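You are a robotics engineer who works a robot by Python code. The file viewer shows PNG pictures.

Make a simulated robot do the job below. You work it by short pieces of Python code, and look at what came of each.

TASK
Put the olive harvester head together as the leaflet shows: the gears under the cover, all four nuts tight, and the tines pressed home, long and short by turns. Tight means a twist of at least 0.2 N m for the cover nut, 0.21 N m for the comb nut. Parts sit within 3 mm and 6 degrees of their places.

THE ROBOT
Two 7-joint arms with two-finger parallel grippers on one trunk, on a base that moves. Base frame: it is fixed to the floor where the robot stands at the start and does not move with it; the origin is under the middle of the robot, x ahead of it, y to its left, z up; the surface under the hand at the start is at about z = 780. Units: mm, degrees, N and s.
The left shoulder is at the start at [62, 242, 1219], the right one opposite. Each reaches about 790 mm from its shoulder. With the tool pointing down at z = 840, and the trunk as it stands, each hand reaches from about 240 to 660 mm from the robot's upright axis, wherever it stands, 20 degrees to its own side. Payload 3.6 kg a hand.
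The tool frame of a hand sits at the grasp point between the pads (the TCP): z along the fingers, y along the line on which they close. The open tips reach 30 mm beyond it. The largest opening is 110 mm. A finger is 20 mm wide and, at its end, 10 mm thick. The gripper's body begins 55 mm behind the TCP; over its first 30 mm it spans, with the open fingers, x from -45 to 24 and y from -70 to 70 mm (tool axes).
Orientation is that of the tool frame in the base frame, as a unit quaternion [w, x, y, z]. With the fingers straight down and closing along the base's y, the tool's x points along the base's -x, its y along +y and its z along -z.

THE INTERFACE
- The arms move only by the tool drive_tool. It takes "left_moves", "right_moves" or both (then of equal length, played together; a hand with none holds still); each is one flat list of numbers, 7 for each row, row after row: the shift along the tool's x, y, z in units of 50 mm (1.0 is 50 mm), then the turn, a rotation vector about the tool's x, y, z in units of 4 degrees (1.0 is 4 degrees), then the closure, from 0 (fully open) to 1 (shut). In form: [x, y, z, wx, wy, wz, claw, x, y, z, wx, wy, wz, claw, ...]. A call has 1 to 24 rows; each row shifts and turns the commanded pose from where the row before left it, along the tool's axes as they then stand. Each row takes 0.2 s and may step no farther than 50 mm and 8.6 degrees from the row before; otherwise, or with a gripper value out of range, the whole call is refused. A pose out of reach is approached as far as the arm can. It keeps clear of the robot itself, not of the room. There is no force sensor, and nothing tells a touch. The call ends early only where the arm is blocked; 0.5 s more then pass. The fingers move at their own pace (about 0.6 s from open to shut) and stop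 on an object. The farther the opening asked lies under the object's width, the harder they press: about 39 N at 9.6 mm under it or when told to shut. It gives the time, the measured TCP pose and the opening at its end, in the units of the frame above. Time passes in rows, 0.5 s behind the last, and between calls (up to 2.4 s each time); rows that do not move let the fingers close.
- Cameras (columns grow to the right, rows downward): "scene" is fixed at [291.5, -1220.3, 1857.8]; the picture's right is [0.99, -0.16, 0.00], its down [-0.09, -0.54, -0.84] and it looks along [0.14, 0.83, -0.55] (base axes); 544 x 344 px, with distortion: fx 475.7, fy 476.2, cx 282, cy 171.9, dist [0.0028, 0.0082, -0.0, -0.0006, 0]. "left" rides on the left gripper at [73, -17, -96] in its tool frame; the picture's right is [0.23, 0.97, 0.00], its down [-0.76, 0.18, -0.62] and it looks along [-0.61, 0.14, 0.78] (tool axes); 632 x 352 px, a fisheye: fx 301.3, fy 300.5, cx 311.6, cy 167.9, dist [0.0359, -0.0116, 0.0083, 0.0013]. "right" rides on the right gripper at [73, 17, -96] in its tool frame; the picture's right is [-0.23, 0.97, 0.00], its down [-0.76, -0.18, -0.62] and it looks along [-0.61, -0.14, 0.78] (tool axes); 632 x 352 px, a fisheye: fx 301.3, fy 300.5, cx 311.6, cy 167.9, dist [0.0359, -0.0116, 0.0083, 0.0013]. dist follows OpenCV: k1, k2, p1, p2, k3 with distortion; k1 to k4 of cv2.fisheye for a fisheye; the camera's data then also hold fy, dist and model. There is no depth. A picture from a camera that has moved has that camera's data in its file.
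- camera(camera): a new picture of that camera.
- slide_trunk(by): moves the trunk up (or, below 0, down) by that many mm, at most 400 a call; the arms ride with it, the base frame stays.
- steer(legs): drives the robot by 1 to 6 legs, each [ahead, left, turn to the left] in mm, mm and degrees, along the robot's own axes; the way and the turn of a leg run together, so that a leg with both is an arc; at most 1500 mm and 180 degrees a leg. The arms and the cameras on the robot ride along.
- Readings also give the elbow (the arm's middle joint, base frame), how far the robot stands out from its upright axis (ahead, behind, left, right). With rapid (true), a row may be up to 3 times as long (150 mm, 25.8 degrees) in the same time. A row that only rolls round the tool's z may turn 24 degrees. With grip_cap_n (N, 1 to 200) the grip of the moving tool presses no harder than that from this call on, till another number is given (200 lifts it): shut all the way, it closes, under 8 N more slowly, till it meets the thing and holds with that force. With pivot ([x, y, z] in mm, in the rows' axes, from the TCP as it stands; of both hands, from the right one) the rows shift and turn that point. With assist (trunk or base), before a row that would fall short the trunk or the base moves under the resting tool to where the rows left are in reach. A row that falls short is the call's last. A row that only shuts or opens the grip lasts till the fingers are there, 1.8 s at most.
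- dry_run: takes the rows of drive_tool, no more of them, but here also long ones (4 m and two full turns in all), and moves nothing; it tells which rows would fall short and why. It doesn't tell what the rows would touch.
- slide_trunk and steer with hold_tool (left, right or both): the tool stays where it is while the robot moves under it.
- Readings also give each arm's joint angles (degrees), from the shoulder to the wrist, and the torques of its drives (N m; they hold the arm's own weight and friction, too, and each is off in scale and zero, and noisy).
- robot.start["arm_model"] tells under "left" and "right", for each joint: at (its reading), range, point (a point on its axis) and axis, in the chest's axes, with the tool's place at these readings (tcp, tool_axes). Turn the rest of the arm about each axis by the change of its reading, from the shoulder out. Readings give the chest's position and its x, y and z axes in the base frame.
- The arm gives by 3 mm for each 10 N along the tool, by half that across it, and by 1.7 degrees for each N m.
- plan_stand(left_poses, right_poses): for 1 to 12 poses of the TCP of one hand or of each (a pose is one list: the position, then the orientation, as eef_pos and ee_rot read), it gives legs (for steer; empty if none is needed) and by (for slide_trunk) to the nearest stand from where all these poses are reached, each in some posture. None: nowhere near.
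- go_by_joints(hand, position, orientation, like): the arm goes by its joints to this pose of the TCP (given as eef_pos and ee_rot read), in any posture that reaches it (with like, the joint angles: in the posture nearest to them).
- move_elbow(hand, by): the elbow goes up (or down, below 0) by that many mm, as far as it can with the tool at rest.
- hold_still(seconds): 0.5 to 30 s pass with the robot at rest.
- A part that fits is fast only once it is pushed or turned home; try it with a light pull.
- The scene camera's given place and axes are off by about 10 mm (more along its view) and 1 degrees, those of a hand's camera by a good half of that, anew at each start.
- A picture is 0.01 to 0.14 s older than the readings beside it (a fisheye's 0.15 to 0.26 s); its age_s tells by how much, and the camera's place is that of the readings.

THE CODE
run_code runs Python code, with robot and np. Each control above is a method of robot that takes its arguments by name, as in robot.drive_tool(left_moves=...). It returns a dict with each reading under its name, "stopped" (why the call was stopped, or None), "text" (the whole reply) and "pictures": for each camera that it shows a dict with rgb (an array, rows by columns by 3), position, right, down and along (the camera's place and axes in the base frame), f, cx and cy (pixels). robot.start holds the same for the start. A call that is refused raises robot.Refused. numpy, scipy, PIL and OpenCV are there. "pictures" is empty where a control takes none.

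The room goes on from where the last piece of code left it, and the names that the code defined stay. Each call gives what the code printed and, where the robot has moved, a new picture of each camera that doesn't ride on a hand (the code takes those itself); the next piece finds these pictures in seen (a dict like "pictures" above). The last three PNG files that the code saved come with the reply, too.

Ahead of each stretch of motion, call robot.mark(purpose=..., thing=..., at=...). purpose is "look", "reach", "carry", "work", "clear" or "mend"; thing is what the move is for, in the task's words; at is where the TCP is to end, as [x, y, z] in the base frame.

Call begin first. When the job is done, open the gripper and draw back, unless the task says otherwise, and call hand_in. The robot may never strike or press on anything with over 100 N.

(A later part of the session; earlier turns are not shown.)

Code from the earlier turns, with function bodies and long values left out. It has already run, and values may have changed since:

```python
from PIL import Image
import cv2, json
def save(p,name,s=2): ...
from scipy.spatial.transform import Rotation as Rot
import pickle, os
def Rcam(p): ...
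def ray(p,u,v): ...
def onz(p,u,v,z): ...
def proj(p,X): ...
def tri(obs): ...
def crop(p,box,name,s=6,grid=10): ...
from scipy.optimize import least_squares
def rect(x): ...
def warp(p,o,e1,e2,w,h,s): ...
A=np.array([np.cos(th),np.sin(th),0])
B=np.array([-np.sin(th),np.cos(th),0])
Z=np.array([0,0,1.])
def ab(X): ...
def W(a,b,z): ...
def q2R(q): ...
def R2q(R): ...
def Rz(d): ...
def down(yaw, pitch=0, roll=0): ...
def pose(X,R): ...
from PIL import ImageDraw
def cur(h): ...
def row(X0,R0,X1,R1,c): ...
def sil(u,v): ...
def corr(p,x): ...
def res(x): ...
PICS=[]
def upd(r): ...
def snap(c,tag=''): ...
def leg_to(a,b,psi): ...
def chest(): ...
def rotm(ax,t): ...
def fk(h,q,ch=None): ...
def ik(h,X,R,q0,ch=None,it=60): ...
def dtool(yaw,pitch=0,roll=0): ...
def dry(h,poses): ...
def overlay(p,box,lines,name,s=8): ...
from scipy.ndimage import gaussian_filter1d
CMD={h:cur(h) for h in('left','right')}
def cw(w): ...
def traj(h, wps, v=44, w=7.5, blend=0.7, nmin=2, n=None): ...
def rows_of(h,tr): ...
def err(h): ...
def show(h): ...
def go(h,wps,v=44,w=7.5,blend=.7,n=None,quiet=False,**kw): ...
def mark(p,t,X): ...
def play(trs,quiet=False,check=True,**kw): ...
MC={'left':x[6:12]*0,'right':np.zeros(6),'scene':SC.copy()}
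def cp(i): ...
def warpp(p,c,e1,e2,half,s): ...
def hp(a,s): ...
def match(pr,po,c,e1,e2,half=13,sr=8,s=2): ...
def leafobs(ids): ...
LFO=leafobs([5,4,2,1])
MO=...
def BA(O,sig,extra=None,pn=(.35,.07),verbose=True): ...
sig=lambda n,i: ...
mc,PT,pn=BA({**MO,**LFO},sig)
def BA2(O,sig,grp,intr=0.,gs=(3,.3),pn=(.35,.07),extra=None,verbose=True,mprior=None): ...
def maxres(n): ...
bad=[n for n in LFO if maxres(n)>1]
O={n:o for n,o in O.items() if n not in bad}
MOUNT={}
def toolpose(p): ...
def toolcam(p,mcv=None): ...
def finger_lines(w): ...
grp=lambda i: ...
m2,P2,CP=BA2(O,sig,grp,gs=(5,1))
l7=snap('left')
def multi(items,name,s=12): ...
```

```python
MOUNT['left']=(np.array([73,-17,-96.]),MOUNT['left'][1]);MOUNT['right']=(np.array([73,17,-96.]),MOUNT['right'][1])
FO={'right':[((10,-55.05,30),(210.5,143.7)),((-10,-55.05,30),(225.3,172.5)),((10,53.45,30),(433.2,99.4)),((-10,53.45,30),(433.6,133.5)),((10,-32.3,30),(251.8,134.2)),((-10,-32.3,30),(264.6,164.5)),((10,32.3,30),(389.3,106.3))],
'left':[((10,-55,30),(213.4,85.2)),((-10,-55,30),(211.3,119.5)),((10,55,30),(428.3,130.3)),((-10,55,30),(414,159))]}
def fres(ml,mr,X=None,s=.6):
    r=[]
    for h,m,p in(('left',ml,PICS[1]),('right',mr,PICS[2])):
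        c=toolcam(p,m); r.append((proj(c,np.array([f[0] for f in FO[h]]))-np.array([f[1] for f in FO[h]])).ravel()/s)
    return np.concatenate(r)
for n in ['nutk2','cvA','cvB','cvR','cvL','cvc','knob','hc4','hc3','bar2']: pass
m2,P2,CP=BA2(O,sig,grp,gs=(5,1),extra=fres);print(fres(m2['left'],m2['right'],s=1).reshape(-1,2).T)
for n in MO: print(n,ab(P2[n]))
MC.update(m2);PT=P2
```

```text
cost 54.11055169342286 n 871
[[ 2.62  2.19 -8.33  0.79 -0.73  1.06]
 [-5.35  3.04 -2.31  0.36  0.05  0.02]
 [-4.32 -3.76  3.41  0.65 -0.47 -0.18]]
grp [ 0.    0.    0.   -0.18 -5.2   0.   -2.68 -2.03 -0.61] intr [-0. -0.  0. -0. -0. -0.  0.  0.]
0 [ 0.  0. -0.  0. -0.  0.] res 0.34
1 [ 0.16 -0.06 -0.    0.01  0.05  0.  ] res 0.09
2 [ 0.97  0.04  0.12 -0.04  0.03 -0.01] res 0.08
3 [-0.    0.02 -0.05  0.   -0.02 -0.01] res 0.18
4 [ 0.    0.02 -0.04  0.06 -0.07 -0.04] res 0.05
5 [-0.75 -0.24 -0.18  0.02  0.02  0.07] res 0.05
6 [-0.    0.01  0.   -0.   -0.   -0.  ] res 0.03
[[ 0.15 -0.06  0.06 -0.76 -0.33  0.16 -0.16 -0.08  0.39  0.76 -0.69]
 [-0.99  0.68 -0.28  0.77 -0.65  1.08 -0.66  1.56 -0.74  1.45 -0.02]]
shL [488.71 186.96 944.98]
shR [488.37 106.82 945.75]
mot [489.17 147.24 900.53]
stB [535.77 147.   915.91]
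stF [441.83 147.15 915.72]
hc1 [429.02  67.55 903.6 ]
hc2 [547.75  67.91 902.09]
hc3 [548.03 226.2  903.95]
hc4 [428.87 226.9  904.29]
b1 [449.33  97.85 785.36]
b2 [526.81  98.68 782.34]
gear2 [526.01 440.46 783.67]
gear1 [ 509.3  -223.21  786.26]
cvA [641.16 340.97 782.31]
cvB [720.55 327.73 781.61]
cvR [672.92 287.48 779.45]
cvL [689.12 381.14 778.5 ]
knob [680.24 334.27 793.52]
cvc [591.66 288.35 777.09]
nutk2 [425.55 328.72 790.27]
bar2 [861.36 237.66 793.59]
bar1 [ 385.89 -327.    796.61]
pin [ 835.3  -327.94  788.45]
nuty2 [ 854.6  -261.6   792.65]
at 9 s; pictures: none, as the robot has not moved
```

```python
grp=lambda i:{1:3,2:3,0:0,3:1,4:2}.get(i,0)
m2,P2,CP=BA2(O,sig,grp,gs=(4,.6),extra=fres)
for n in ('mot','shL','shR','pin','nuty2','gear1'): print(n,ab(P2[n]))
MC.update(m2);PT=P2
def camtool(p):
    t,Rm=MOUNT[p['cam']];R=Rcam(p)@Rm.T;return np.array(p['position'])-R@t,R
def topview(p,c,half,s,name=None,lines=[],yaw=0):
    # picture warped to the level plane through c; up = table depth (a), left = b
    e1=-(Rz(yaw)@B);e2=-(Rz(yaw)@A)
    g=np.arange(-int(half*s),int(half*s)+1)/s;gx,gy=np.meshgrid(g,g)
    uv=proj(p,c+gx[...,None]*e1+gy[...,None]*e2).astype(np.float32)
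    im=Image.fromarray(cv2.remap(p['rgb'],uv[...,0],uv[...,1],cv2.INTER_CUBIC));d=ImageDraw.Draw(im);n=int(half*s)
    for L,col in lines:
        L=np.array(L,float);o=np.array(p['position']);L=o+(L-o)*((c[2]-o[2])/(L[:,2]-o[2]))[:,None]
        xy=np.c_[(L-c)@e1,(L-c)@e2]*s+n
        if len(xy)==1:u,v=xy[0];d.line([u-4,v,u+4,v],fill=col);d.line([u,v-4,u,v+4],fill=col)
        else:d.line([tuple(q) for q in xy],fill=col)
    if name:im.save(name)
    return im
def circ(c,r,n=48): t=np.linspace(0,2*np.pi,n+1);return c+r*(np.cos(t)[:,None]*A+np.sin(t)[:,None]*B)
def sq(c,s,ang): t=np.radians(ang+45+90*np.arange(5));return c+s/2**.5*(np.cos(t)[:,None]*A+np.sin(t)[:,None]*B)
def gearphase(p,c,r0,r1,N):
    t=np.linspace(0,2*np.pi,720,endpoint=False);rs=np.linspace(r0,r1,6)
    uv=proj(p,c+rs[:,None,None]*(np.cos(t)[:,None]*A+np.sin(t)[:,None]*B)).astype(np.float32)
    v=cv2.remap(p['rgb'].astype(np.float32),uv[...,0],uv[...,1],cv2.INTER_CUBIC);v=(v[...,0]+v[...,1]-v[...,2]).mean(0)
    return np.degrees(np.angle((v*np.exp(1j*N*t)).sum()))/N
c6=cp(6);c=onz(c6,345.2,95.5,788.5);print(ab(c),gearphase(c6,c,14,16.5,12))
print([np.round(ab(onz(c6,*uv,788.5)-c),1).tolist() for uv in[(346,90),(351,96),(344.5,101.5),(339.5,95)]])
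for z in(777,):print('pole',ab(onz(c6,319.8,132.5,z)),ab(onz(c6,309.5,140,z)),ab(onz(c6,329.5,140,z)),'edge',ab(onz(c6,335,148,z)),ab(onz(c6,380,135,z)),ab(onz(c6,600,75,z)))
print('wall',ab(onz(c6,260,51,0)),ab(onz(c6,150,103,0)),ab(onz(c6,25,181,0)))
ph=gearphase(c6,c,14,16.5,12)
topview(c6,c,60,8,'a.png',[(circ(c,17.5),'red'),(sq(c,8.5,ph),'cyan')])
print(ab(camtool(PICS[6])[0]),ab(cur('right')[0]),ab(CMD['right'][0]))
```

```text
cost 48.49325897757583 n 874
[[ 1.99  2.07 -8.39  0.8  -0.7   1.09]
 [-5.22  2.75 -2.31  0.25 -0.04  0.1 ]
 [-4.11 -4.02  3.52  0.54 -0.55 -0.1 ]]
grp [ 0.    0.    0.   -0.18 -2.74  0.06 -2.43 -0.71 -0.54 -0.    2.54  0.06] intr [-0. -0.  0. -0. -0.  0. -0. -0.]
0 [ 0.  0. -0.  0. -0.  0.] res 0.35
1 [-0.01 -0.01  0.03  0.    0.02  0.01] res 0.09
2 [ 0.02  0.01 -0.04 -0.01 -0.    0.  ] res 0.07
3 [-0.    0.01 -0.04  0.01 -0.01 -0.01] res 0.19
4 [ 0.01 -0.02 -0.    0.06 -0.08 -0.04] res 0.05
5 [ 0.01 -0.03  0.04 -0.01  0.08  0.05] res 0.05
6 [-0.    0.02  0.   -0.   -0.   -0.  ] res 0.03
mot [490.41 148.8  899.77]
shL [489.96 188.77 944.06]
shR [489.5  108.35 944.82]
pin [ 835.54 -328.14  788.62]
nuty2 [ 854.85 -261.92  792.94]
gear1 [ 510.29 -222.36  785.71]
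[ 835.41 -328.1   788.5 ] -11.792117406403342
[[-5.0, 2.4, 0.0], [2.3, 4.9, 0.0], [5.6, -2.5, 0.0], [-2.3, -4.7, 0.0]]
pole [ 871.22 -366.2   777.  ] [ 876.03 -379.47  777.  ] [ 883.38 -359.93  777.  ] edge [ 894.99 -357.8   777.  ] [ 895.75 -308.25  777.  ] [901.02 -20.45 777.  ]
wall [ 920.26 -603.39    0.  ] [  916.21 -1128.18     0.  ] [  907.09 -2443.88     0.  ]
[ 791.99 -335.58  951.38] [ 793.95 -333.58  951.3 ] [ 790. -338.  950.]
at 9 s; pictures: a.png
```

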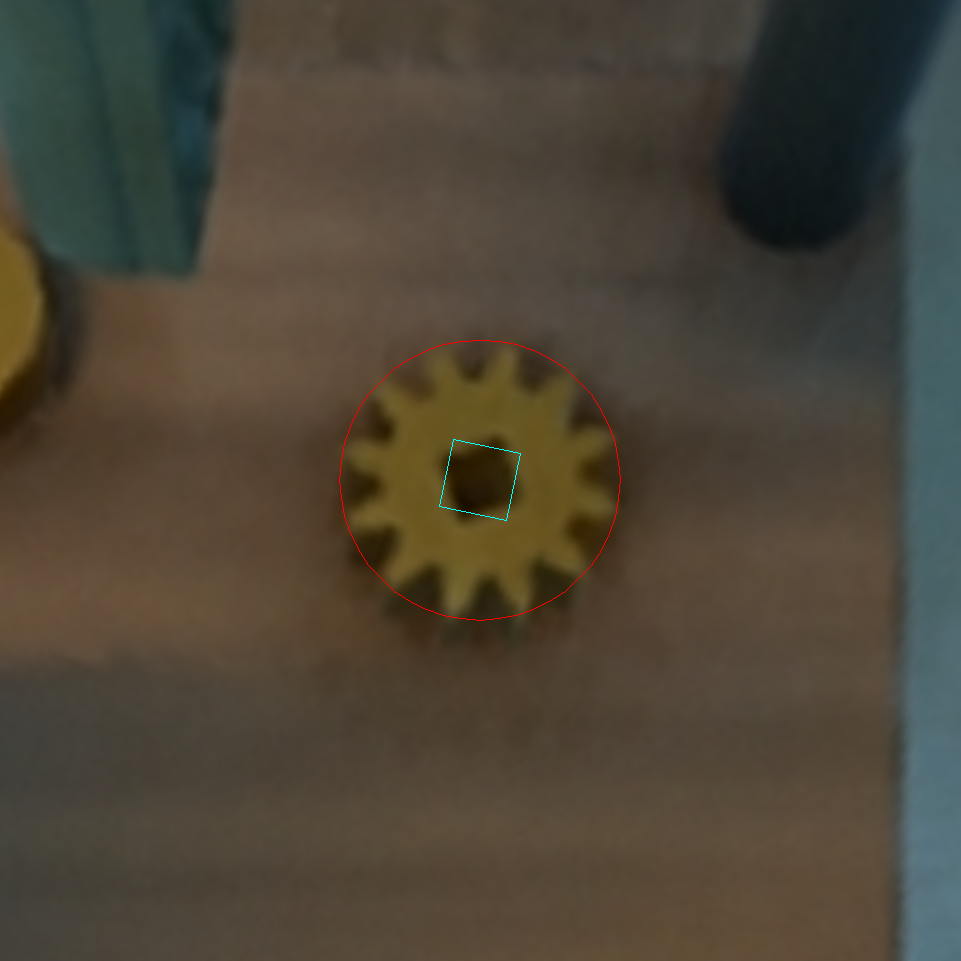

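```python
OFF={h:(np.zeros(3),np.eye(3)) for h in CMD};ACT={}
def look(h,tag='',off=True):
    p=snap(h,tag);X,R=camtool(p);ACT[h]=(X,R)
    if off: OFF[h]=(X-CMD[h][0],R@CMD[h][1].T)
    print('pic',p['id'],h,'act',ab(X),'off',ab(X-CMD[h][0]),np.degrees(ab(Rot.from_matrix(R@CMD[h][1].T).as_rotvec())),'rd-cam',ab(cur(h)[0]-X))
    return p
def comp(h,wps): return [(np.array(w[0])-OFF[h][0],None if w[1] is None else OFF[h][1].T@w[1])+tuple(w[2:]) for w in wps]
def goa(h,wps,**kw): return go(h,comp(h,wps),**kw)
def tip(G,R): return G-30*R[:,2]
look('right')
Rp=dtool(-26.8,10);G=W(835.4,-328.1,782)
X1=tip(G+[0,0,42],Rp)
mark('reach','pinion gear',X1)
goa('right',[(W(808,-334,900),dtool(-14,6),cw(56)),(X1,Rp,cw(50))],v=35,w=6)
p=look('right');save(p,'r.png')
```

```text
pic 9 right act [ 791.99 -335.58  951.38] off [1.99 2.42 1.38] [-0.46  0.12  0.09] rd-cam [ 1.96  2.   -0.08]
right t 10.6 ab [ 830.03 -327.72  853.5 ] yaw -26.9 err [1.27 0.45 1.34] [-0.16 -0.01  0.  ] w 49.9 
   q [108.6, 83.5, -136.7, 86.4, 98.7, -59.4, 86.0] tq [9.74, -3.58, 5.95, -0.89, 0.0, 0.23, 0.06] elb [ 587.8  -430.74 1206.3 ] chest z 1216.3
   roll room [[80.0, -250.0]]
pic 10 right act [ 829.29 -327.94  854.53] off [0.53 0.22 2.37] [-0.34 -0.04  0.01] rd-cam [ 0.75  0.23 -1.03]
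at 11 s; pictures: scene, r.png
```

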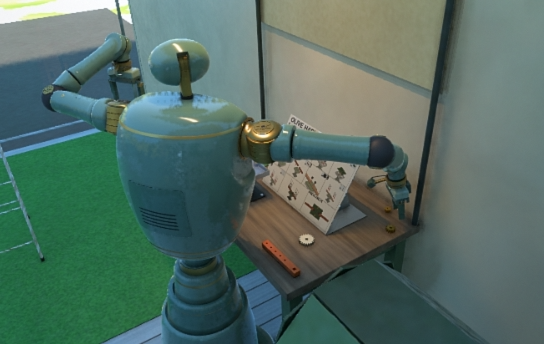

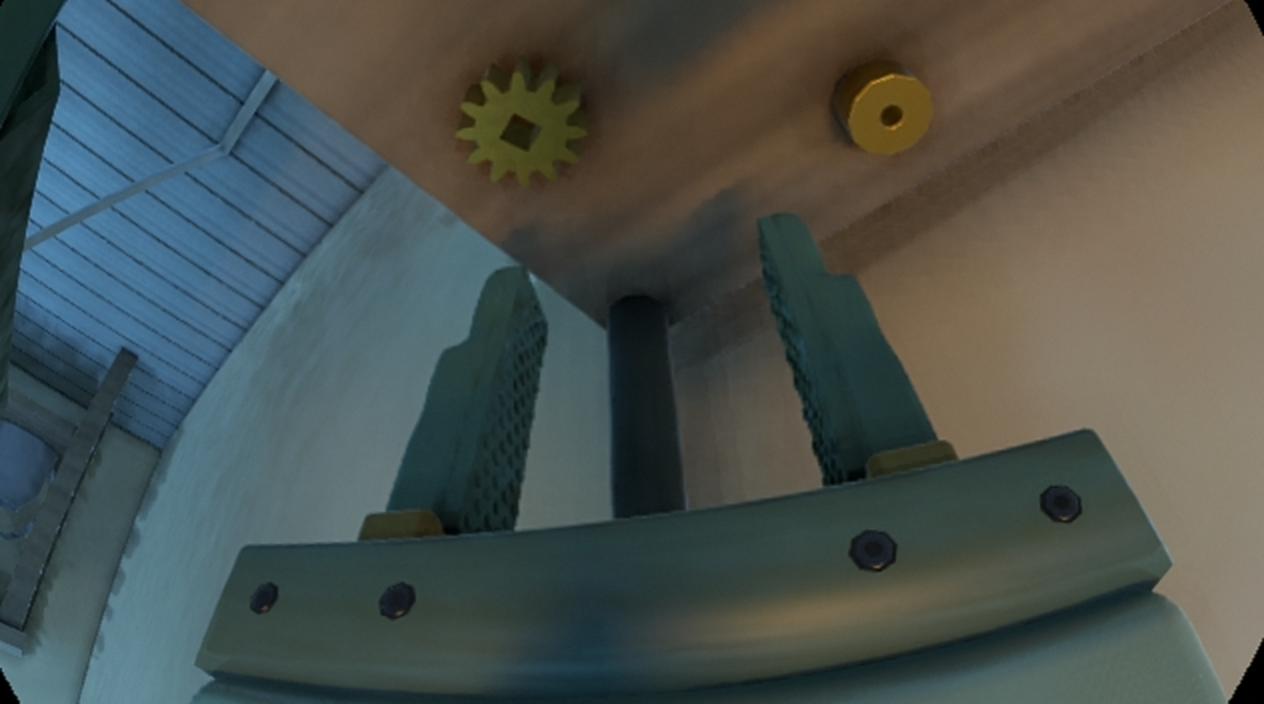

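```python
def rays(p,uv):
    xd=(uv[:,0]-p['cx'])/p['f'];yd=(uv[:,1]-p['cy'])/p['fy'];rd=np.maximum(np.hypot(xd,yd),1e-9);t=rd.copy();k=p['dist']
    for i in range(8): t-=(t*(1+k[0]*t**2+k[1]*t**4+k[2]*t**6+k[3]*t**8)-rd)/(1+3*k[0]*t**2+5*k[1]*t**4+7*k[2]*t**6+9*k[3]*t**8)
    return np.c_[xd/rd*np.sin(t),yd/rd*np.sin(t),np.cos(t)]@Rcam(p).T
def edgepts(p,P3,N3,sr=2.5,pol=0,ch=None,minc=6):
    # P3 contour points, N3 outward normals; search the strongest edge along the normal in the picture
    uv=proj(p,P3);T3=np.cross(N3,Z) if N3.ndim==2 else None
    t=proj(p,P3+T3*.1)-uv;t/=np.linalg.norm(t,axis=1)[:,None];n=np.c_[t[:,1],-t[:,0]];n*=np.sign(((proj(p,P3+N3*.1)-uv)*n).sum(1))[:,None]
    s=np.arange(-sr-1,sr+1.01,.25);img=p['rgb'].astype(np.float32)
    v=0
    for dt in(-.7,0,.7):
        q=(uv[:,None]+s[None,:,None]*n[:,None]+dt*t[:,None]).astype(np.float32);v=v+cv2.remap(img,q[...,0],q[...,1],cv2.INTER_CUBIC)/3
    g=v[:,8:]-v[:,:-8];ss=s[4:-4]
    g=np.linalg.norm(g,axis=2) if pol==0 else pol*(g@(np.array(ch,float) if ch is not None else np.ones(3)/3**.5))
    g=gaussian_filter1d(g,1.5,axis=1);j=g.argmax(1);ok=(j>0)&(j<len(ss)-1)&(g.max(1)>minc);j=np.clip(j,1,len(ss)-2);r=np.arange(len(j))
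    den=g[r,j-1]-2*g[r,j]+g[r,j+1];d=ss[j]+.25*.5*(g[r,j-1]-g[r,j+1])/np.where(np.abs(den)<1e-6,-1e-6,den)
    ok&=(uv[:,0]>2)&(uv[:,1]>2)&(uv[:,0]<629)&(uv[:,1]<349)
    return uv+d[:,None]*n,n,ok
def dirv(ang): t=np.radians(ang);return np.multiply.outer(np.cos(t),A)+np.multiply.outer(np.sin(t),B)
def c_circ(c,r,n=36,a0=0,a1=360): N=dirv(np.linspace(a0,a1,n,endpoint=False));return c+r*N,N
def c_rect(c,sa,sb,ang,n=5,f=.6):
    P_,N_=[],[]
    for k in range(4):
        N=dirv(ang+90*k);T=dirv(ang+90*k+90);h1,h2=(sa/2,sb/2) if k%2==0 else (sb/2,sa/2)
        for t in np.linspace(-f,f,n):P_.append(c+N*h1+T*t*h2);N_.append(N)
    return np.array(P_),np.array(N_)
def c_teeth(c,ang,N,r0,r1,w0,w1):
    P_,N_=[],[]
    for k in range(N):
        e=dirv(ang+360/N*k);t=dirv(ang+360/N*k+90)
        for sg in(1,-1):
            n=sg*t*(r1-r0)+e*(w0-w1);n/=np.linalg.norm(n)
            for f in(.35,.65):P_.append(c+e*(r0+f*(r1-r0))+sg*t*(w0+f*(w1-w0)));N_.append(n)
        P_.append(c+e*r1);N_.append(e)
    return np.array(P_),np.array(N_)
def fit(cams,model,x0,free,srs=(3,2,1.5,1.5),prior=None,vis=None,verbose=True,minc=6):
    # model(x dict)->list of (P,N,pol[,ch])
    x=dict(x0)
    for sr in srs:
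        M=[]
        for p in cams:
            for k,m in enumerate(model(x)):
                e,n,ok=edgepts(p,m[0],m[1],sr,m[2],m[3] if len(m)>3 else None,minc)
                if vis: ok&=vis(p,k,m[0],m[1])
                M.append((p,k,e[ok],n[ok],ok))
        def res(v):
            y={**x,**dict(zip(free,v))};mm=model(y)
            r=[((proj(p,mm[k][0][ok])-e)*n).sum(1)/.3 for p,k,e,n,ok in M if ok.any()]
            if prior:r.append(np.array([(y[k]-x0[k])/s for k,s in prior.items()]))
            return np.concatenate(r)
        o=least_squares(res,[x[k] for k in free],loss='cauchy');x.update(zip(free,o.x))
    if verbose:print({k:round(float(x[k]),2) for k in free},'n',len(o.fun),'mad px %.2f'%(np.median(np.abs(o.fun))*.3))
    return x
def drawfit(cams,model,x,half,s,name):
    ims=[]
    for p in cams:
        L=[([q],'red') for m in model(x) for q in m[0]]
        im=topview(p,W(x['a'],x['b'],x['z']),half,s);d=ImageDraw.Draw(im);c=W(x['a'],x['b'],x['z']);o=np.array(p['position'])
        for m in model(x):
            Q=o+(m[0]-o)*((c[2]-o[2])/(m[0][:,2]-o[2]))[:,None]
            for u,v in np.c_[-(Q-c)@B,-(Q-c)@A]*s+int(half*s): d.ellipse([u-1.5,v-1.5,u+1.5,v+1.5],fill='red')
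        ims.append(im)
    im=Image.new('RGB',(sum(i.width for i in ims),ims[0].height))
    for k,i in enumerate(ims):im.paste(i,(k*i.width,0))
    im.save(name)
def m_gear(x):
    c=W(x['a'],x['b'],x['z']);return [c_teeth(c,x['ang'],x['N'],x['r0'],x['r1'],x['w0'],x['w1'])+(-1,(.7,.7,0)),c_rect(c,x['s'],x['s'],x['ang'])+(1,(.7,.7,0))]
def m_nut(x):
    c=W(x['a'],x['b'],x['z']);return [c_circ(c,x['r'])+(x.get('pol',-1),),c_circ(c,x['rh'],20)+(1,)]
cs=[cp(6),cp(10)]
c=tri([(cs[0],345.2,95.5),(cs[1],260.3,65.8)]);print(ab(c[0]),c[1]);c=ab(c[0])
PIN=fit(cs,m_gear,dict(a=c[0],b=c[1],z=c[2],ang=18.2,N=12,r0=12.3,r1=17,w0=2.4,w1=.8,s=8.5),['a','b','z','ang','r1','w0','w1','s'])
drawfit(cs,m_gear,PIN,28,12,'a.png')
c=tri([(cs[0],419.6,94.6),(cs[1],445,58)]);print(ab(c[0]),c[1]);c=ab(c[0])
NY2=fit(cs,m_nut,dict(a=c[0],b=c[1],z=c[2],r=12,rh=3),['a','b','z','r','rh'])
drawfit(cs,m_nut,NY2,28,12,'b.png')
print('table edge/corner',ab(tri([(cs[0],319.8,132.5),(cs[1],319,147)])[0]))
```

```text
[ 792.63 -319.19  851.83] [13.4, 13.4]
{'a': 795.39, 'b': -321.68, 'z': 848.14, 'ang': 18.06, 'r1': 17.84, 'w0': 3.66, 'w1': 0.16, 's': 10.17} n 26 mad px 0.12
[ 851.65 -262.45  798.62] [0.61, 0.61]
{'a': 853.42, 'b': -261.31, 'z': 795.77, 'r': 12.14, 'rh': 3.09} n 97 mad px 0.30
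table edge/corner [ 875.49 -365.84  773.26]
at 11 s; pictures: a.png, b.png
```

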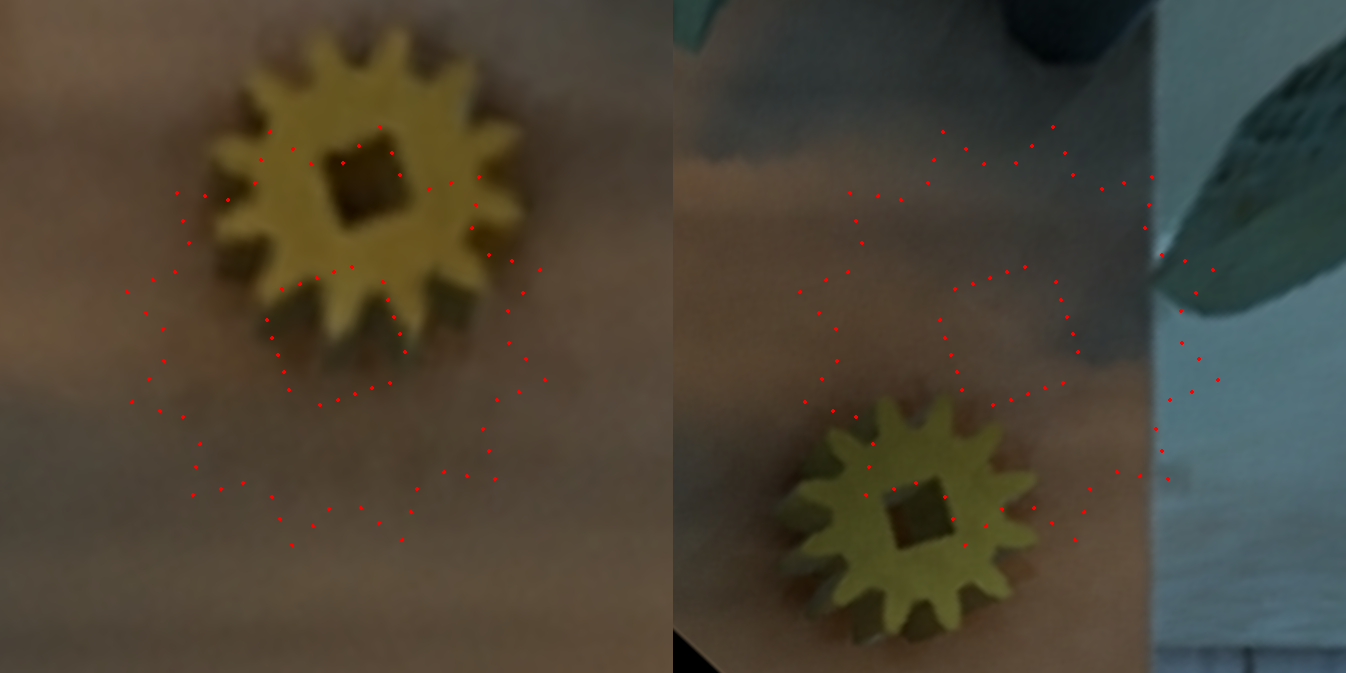

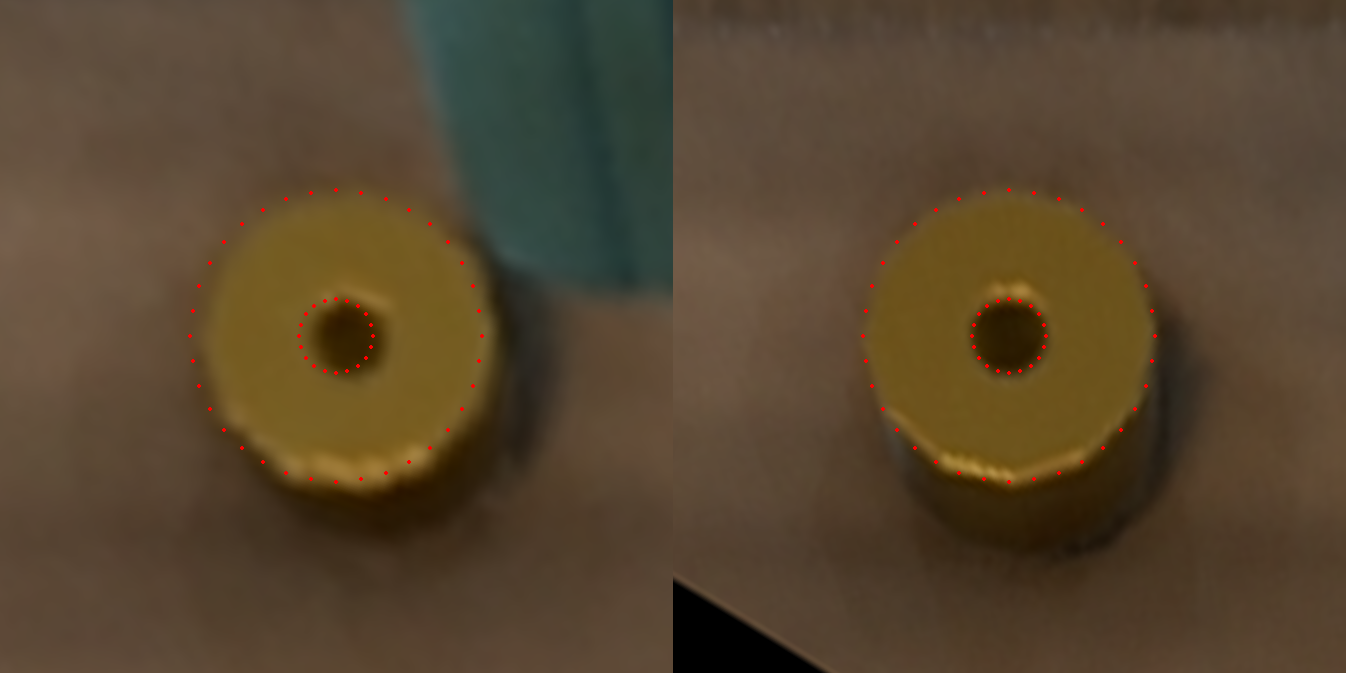

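```python
p=look('right');c11=cp(p)
print(ab(onz(cs[1],260.3,65.8,788.5)))
g0=dict(a=835.4,b=-328.1,z=788.5,ang=18.2,N=12,r0=12.3,r1=17,w0=2.4,w1=.8,s=8.5)
g6=fit([cs[0]],m_gear,g0,['a','b','ang','r1','w0','w1','s'])
c=ab(onz(cs[1],260.3,65.8,788.5))
for cc in (cs[1],c11): PIN=fit([cc],m_gear,{**g0,'a':c[0],'b':c[1]},['a','b','ang','r1','w0','w1','s'])
drawfit([c11],m_gear,PIN,40,12,'a.png')
s=snap('scene');multi([(PICS[0],(375,195,420,240)),(s,(375,195,420,240))],'b.png',14)
```

```text
pic 11 right act [ 829.28 -327.95  854.42] off [0.52 0.21 2.25] [-0.36 -0.02  0.03] rd-cam [ 0.75  0.24 -0.92]
[ 799.03 -341.45  788.5 ]
{'a': 835.48, 'b': -328.11, 'ang': 18.35, 'r1': 16.82, 'w0': 2.18, 'w1': 1.29, 's': 8.36} n 80 mad px 0.08
{'a': 798.95, 'b': -341.69, 'ang': 17.24, 'r1': 17.43, 'w0': 2.17, 'w1': 1.12, 's': 8.56} n 78 mad px 0.09
{'a': 785.14, 'b': -331.47, 'ang': 93.24, 'r1': 102.27, 'w0': 98.39, 'w1': 53.96, 's': 2.61} n 6 mad px 0.00
at 11 s; pictures: a.png, b.png
```

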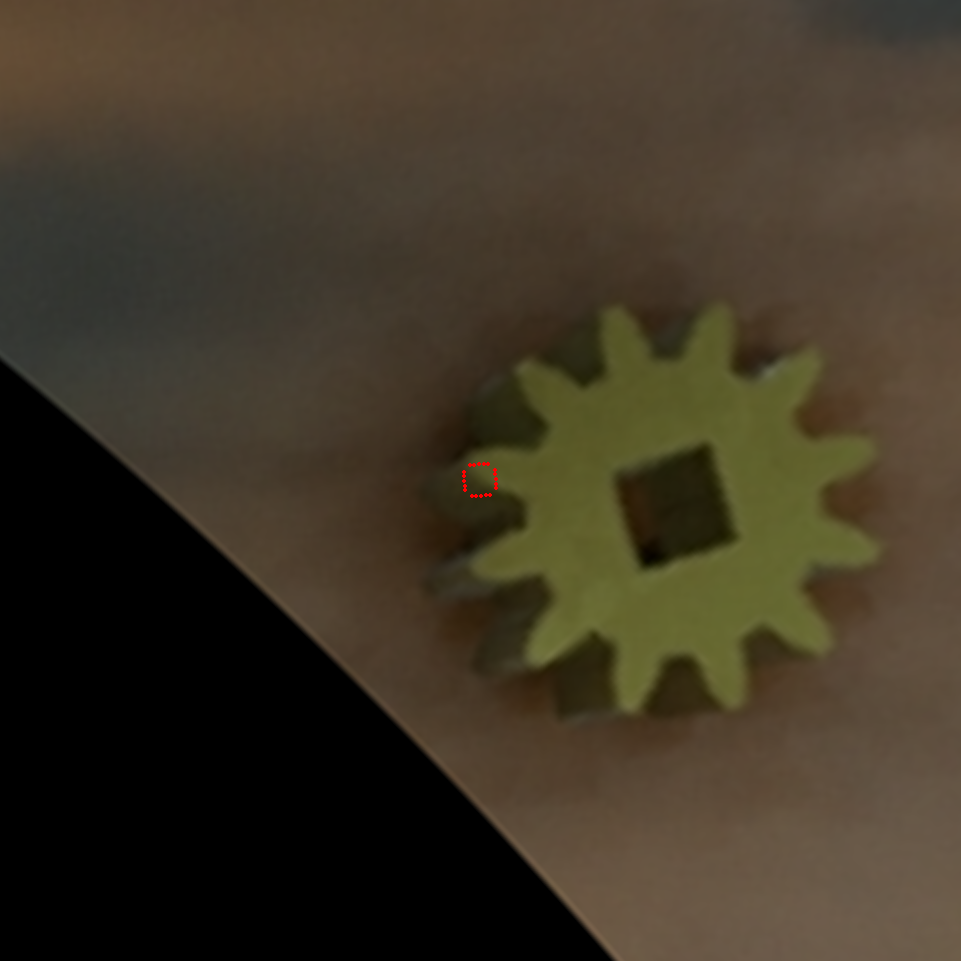

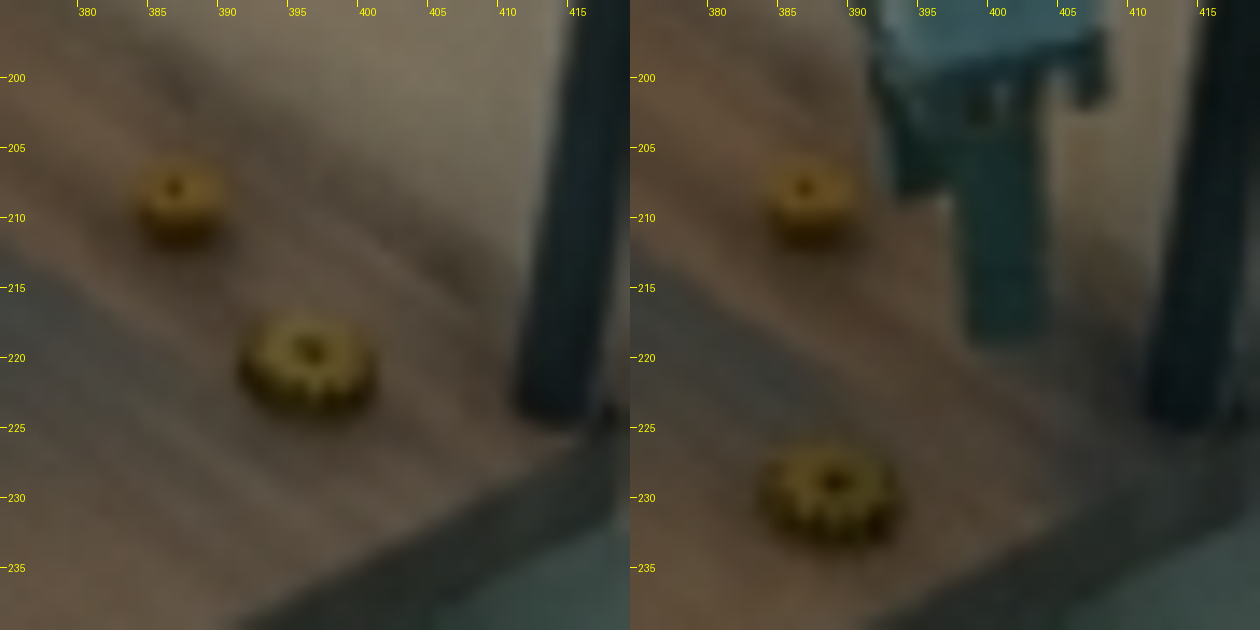

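```python
p=look('right');c12=cp(p)
g1={**g0,'a':783,'b':-348,'ang':17,'r1':17.4,'w0':2.17,'w1':1.12}
for cc in (c11,c12): PIN=fit([cc],m_gear,g1,['a','b','ang','r1','w0','w1','s'])
drawfit([c12],m_gear,PIN,40,12,'a.png')
NY2=fit([c12],m_nut,NY2,['a','b','r','rh'])
```

```text
pic 13 right act [ 829.28 -327.95  854.42] off [0.52 0.21 2.25] [-0.36 -0.02  0.03] rd-cam [ 0.75  0.24 -0.92]
{'a': 782.88, 'b': -347.57, 'ang': 17.13, 'r1': 17.46, 'w0': 2.22, 'w1': 1.11, 's': 8.48} n 80 mad px 0.09
{'a': 782.88, 'b': -347.57, 'ang': 17.11, 'r1': 17.47, 'w0': 2.22, 'w1': 1.1, 's': 8.48} n 80 mad px 0.08
{'a': 853.51, 'b': -261.58, 'r': 12.15, 'rh': 3.09} n 52 mad px 0.13
at 11 s; pictures: a.png
```

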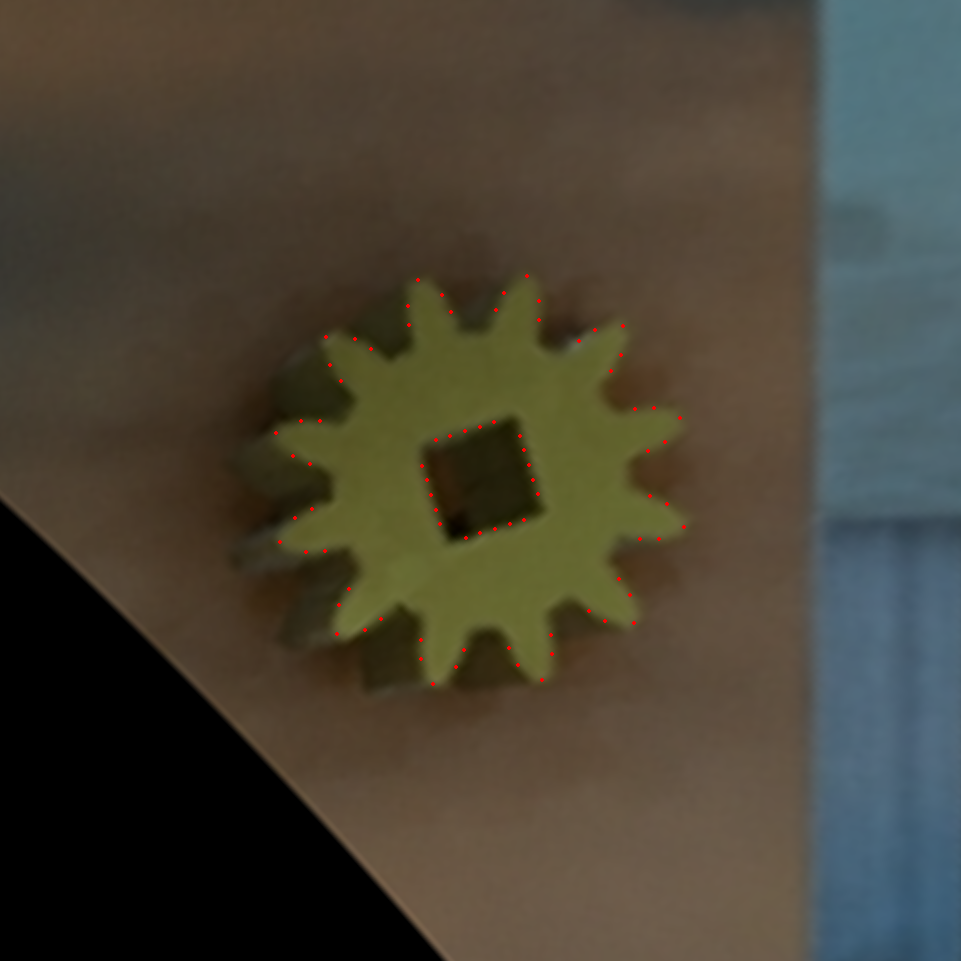

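```python
Rp=dtool(PIN['ang']-45);G=W(PIN['a'],PIN['b'],781.5)
X1=tip(G,Rp)
mark('mend','pinion gear',X1)
goa('right',[(tip(G+[0,0,30],Rp),Rp),(X1,Rp)],v=26,w=5,blend=.45)
p=look('right');c14=cp(p)
g=fit([c14],m_gear,PIN,['a','b','ang','r1'])
g=fit([c12,c14],m_gear,PIN,['a','b','z','ang','r1'])
save(p,'r.png')
```

```text
right t 12.2 ab [ 783.12 -348.43  809.7 ] yaw -27.8 err [ 0.76 -0.64  0.45] [-0.52  0.18  0.1 ] w 49.9 
   q [101.0, 84.8, -136.6, 83.7, 111.2, -55.8, 74.2] tq [8.49, -2.2, 5.35, -0.73, -0.05, 0.18, 0.16] elb [ 585.39 -437.   1192.7 ] chest z 1212.6
   roll room [[100.0, -240.0]]
pic 14 right act [ 783.1  -348.83  810.75] off [ 0.74 -1.04  1.5 ] [-0.37  0.14  0.06] rd-cam [ 0.02  0.4  -1.05]
{'a': 783.48, 'b': -348.33, 'ang': 19.24, 'r1': 17.56} n 10 mad px 0.21
{'a': 782.72, 'b': -347.15, 'z': 789.35, 'ang': 17.09, 'r1': 17.34} n 88 mad px 0.09
at 12 s; pictures: scene, r.png
```

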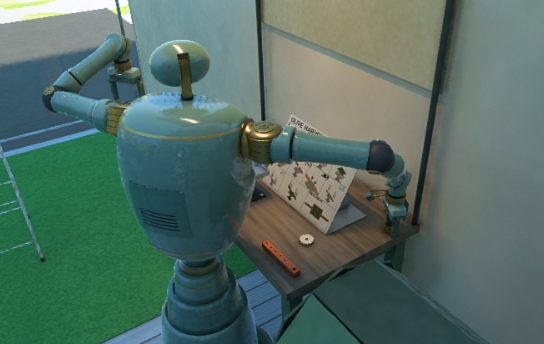

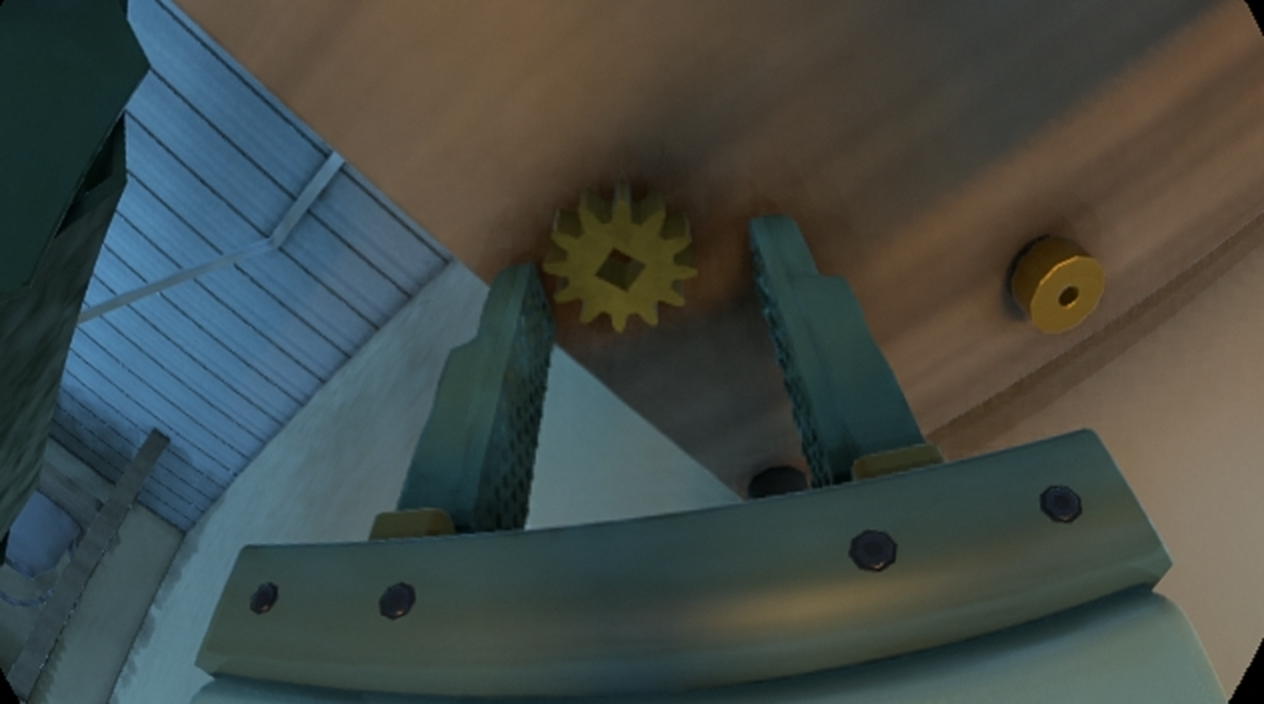

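```python
p=look('right');c15=cp(p);print(p['age_s'],PICS[14]['age_s'])
print(proj(c15,W(PIN['a'],PIN['b'],PIN['z'])),proj(c15,W(NY2['a'],NY2['b'],NY2['z'])))
overlay(toolcam(p),(220,70,440,230),finger_lines(49.9),'a.png',6)
overlay(toolcam(PICS[14]),(220,70,440,230),finger_lines(49.9),'b.png',6)
```

```text
pic 15 right act [ 783.1  -348.83  810.75] off [ 0.74 -1.04  1.5 ] [-0.37  0.14  0.06] rd-cam [ 0.02  0.4  -1.05]
0.229 0.229
[325.54 144.85] [541.19 152.11]
at 12 s; pictures: a.png, b.png
```

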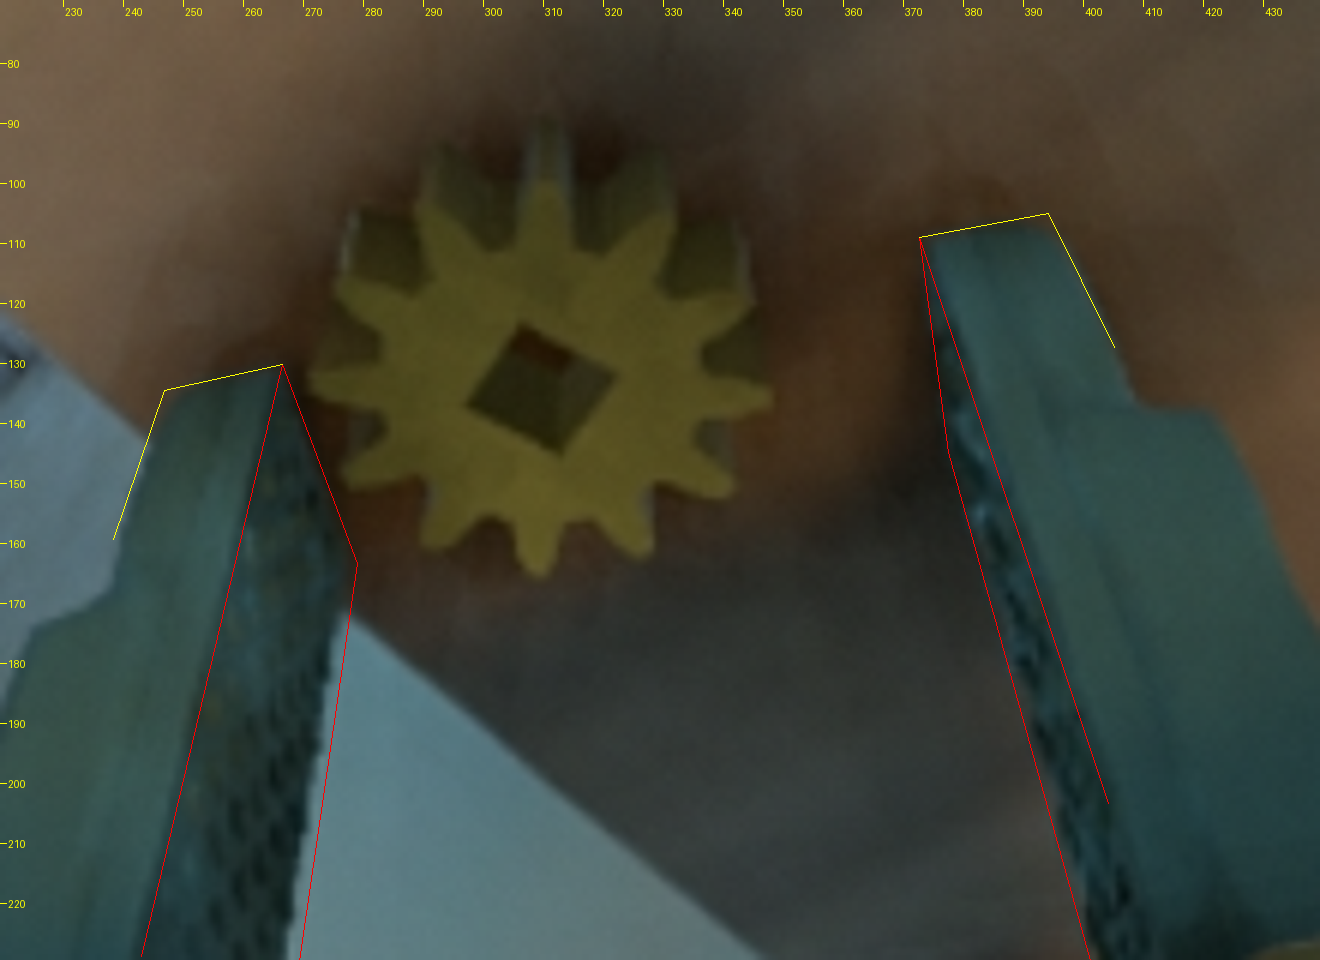

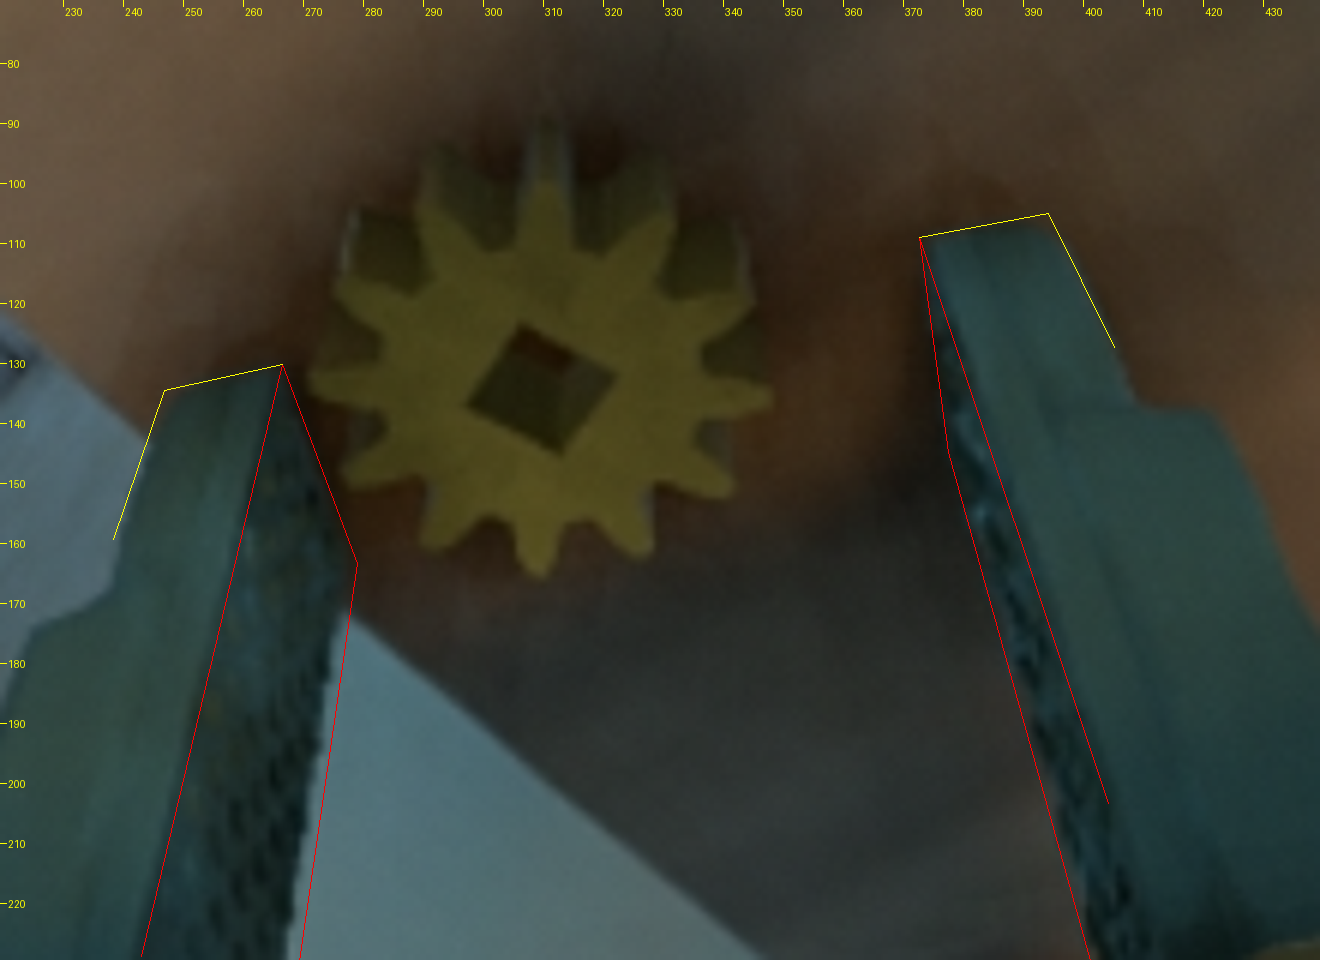

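```python
upd(robot.hold_still(seconds=0.5))
p=look('right');c16=cp(p)
c=ab(onz(c16,310.5,142,788.5));print(c)
g=fit([c16],m_gear,{**PIN,'a':c[0],'b':c[1]},['a','b','ang','r1','s'],srs=(5,3,2,1.5));drawfit([c16],m_gear,g,30,12,'a.png')
n2=fit([c16],m_nut,NY2,['a','b','r','rh']);n2=fit([c12,c16],m_nut,NY2,['a','b','z','r','rh'])
drawfit([c12,c16],m_nut,n2,25,12,'b.png')
X,R=ACT['right'];print('in tool',R.T@(W(g['a'],g['b'],g['z'])-X))
```

```text
pic 16 right act [ 783.19 -348.51  810.67] off [ 0.82 -0.73  1.43] [-0.39  0.12  0.09] rd-cam [-0.12  0.44 -1.07]
[ 777.36 -351.35  788.5 ]
{'a': 776.33, 'b': -349.92, 'ang': 17.26, 'r1': 17.5, 's': 8.55} n 79 mad px 0.10
{'a': 851.73, 'b': -262.65, 'r': 12.25, 'rh': 3.0} n 50 mad px 0.15
{'a': 856.25, 'b': -261.22, 'z': 792.03, 'r': 12.55, 'rh': 3.14} n 102 mad px 0.17
in tool [ 5.36 -4.41 22.19]
at 13 s; pictures: scene, a.png, b.png
```

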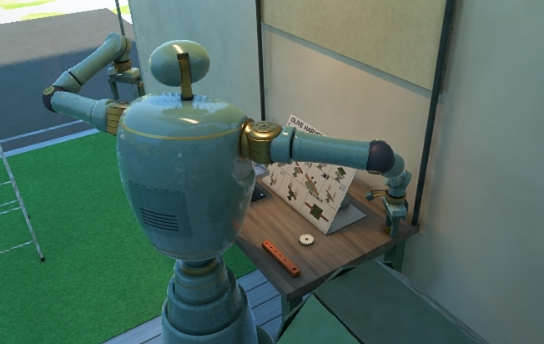

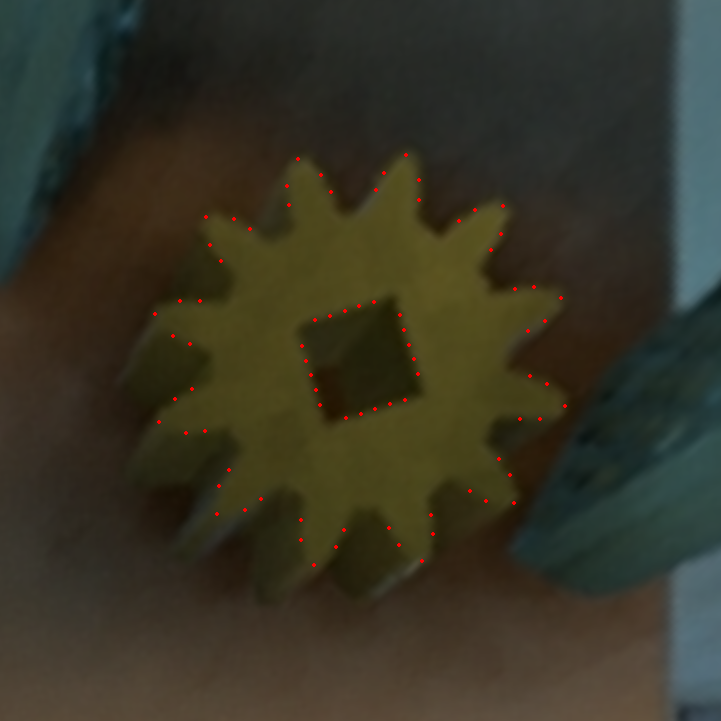

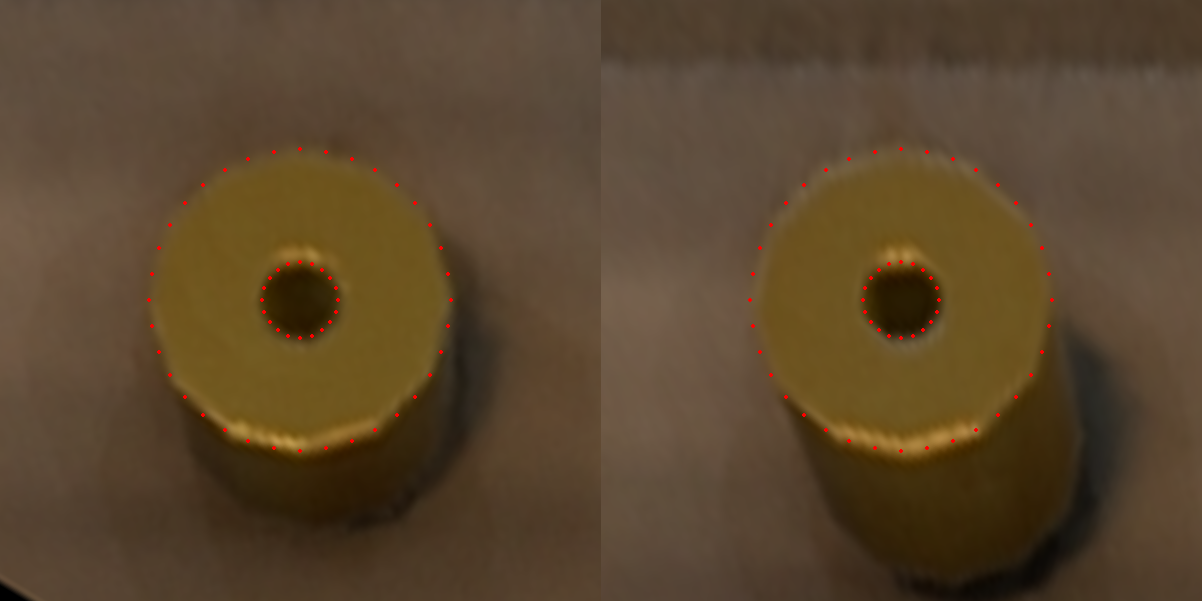

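```python
def go(h,wps,v=44,w=7.5,blend=.7,n=None,quiet=False,settle=1,then=(),**kw):
    tr=traj(h,wps,v,w,blend,n=n)
    for c in then: tr.append((tr[-1][0],tr[-1][1],c))
    tr+=[tr[-1]]*settle
    return play({h:tr},quiet,**kw)
def grip(h,c,settle=0,**kw):
    return play({h:[(CMD[h][0],CMD[h][1],c)]*(1+settle)},check=False,**kw)
NY2=n2;PIN=g
G=W(g['a'],g['b'],780.7);Rp=dtool(g['ang']-45);X1=tip(G,Rp)
mark('reach','pinion gear',X1)
goa('right',[(X1,Rp,cw(44))],settle=0,then=[1.])
p=look('right',off=False);c17=cp(p)
g=fit([c17],m_gear,PIN,['a','b','ang','r1','s']);drawfit([c17],m_gear,g,30,12,'a.png')
X,R=ACT['right'];print('in tool',R.T@(W(g['a'],g['b'],g['z'])-X))
```

```text
right t 14.0 ab [ 776.83 -348.97  811.6 ] yaw -27.8 err [1.33 0.22 2.33] [-0.03  0.07  0.02] w 32.5 
   q [101.2, 86.4, -136.2, 85.6, 109.5, -55.7, 75.0] tq [8.18, -2.04, 5.36, -0.87, 0.08, 0.18, 0.06] elb [ 579.77 -443.78 1189.3 ] chest z 1212.6
   roll room [[90.0, -240.0]]
pic 17 right act [ 776.6  -350.71  809.93] off [ 1.1  -1.52  0.65] [-0.13  0.07  0.08] rd-cam [0.23 1.74 1.67]
{'a': 775.94, 'b': -350.65, 'ang': 17.29, 'r1': 17.32, 's': 8.49} n 74 mad px 0.11
in tool [ 0.58 -0.36 21.43]
at 14 s; pictures: scene, a.png
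```

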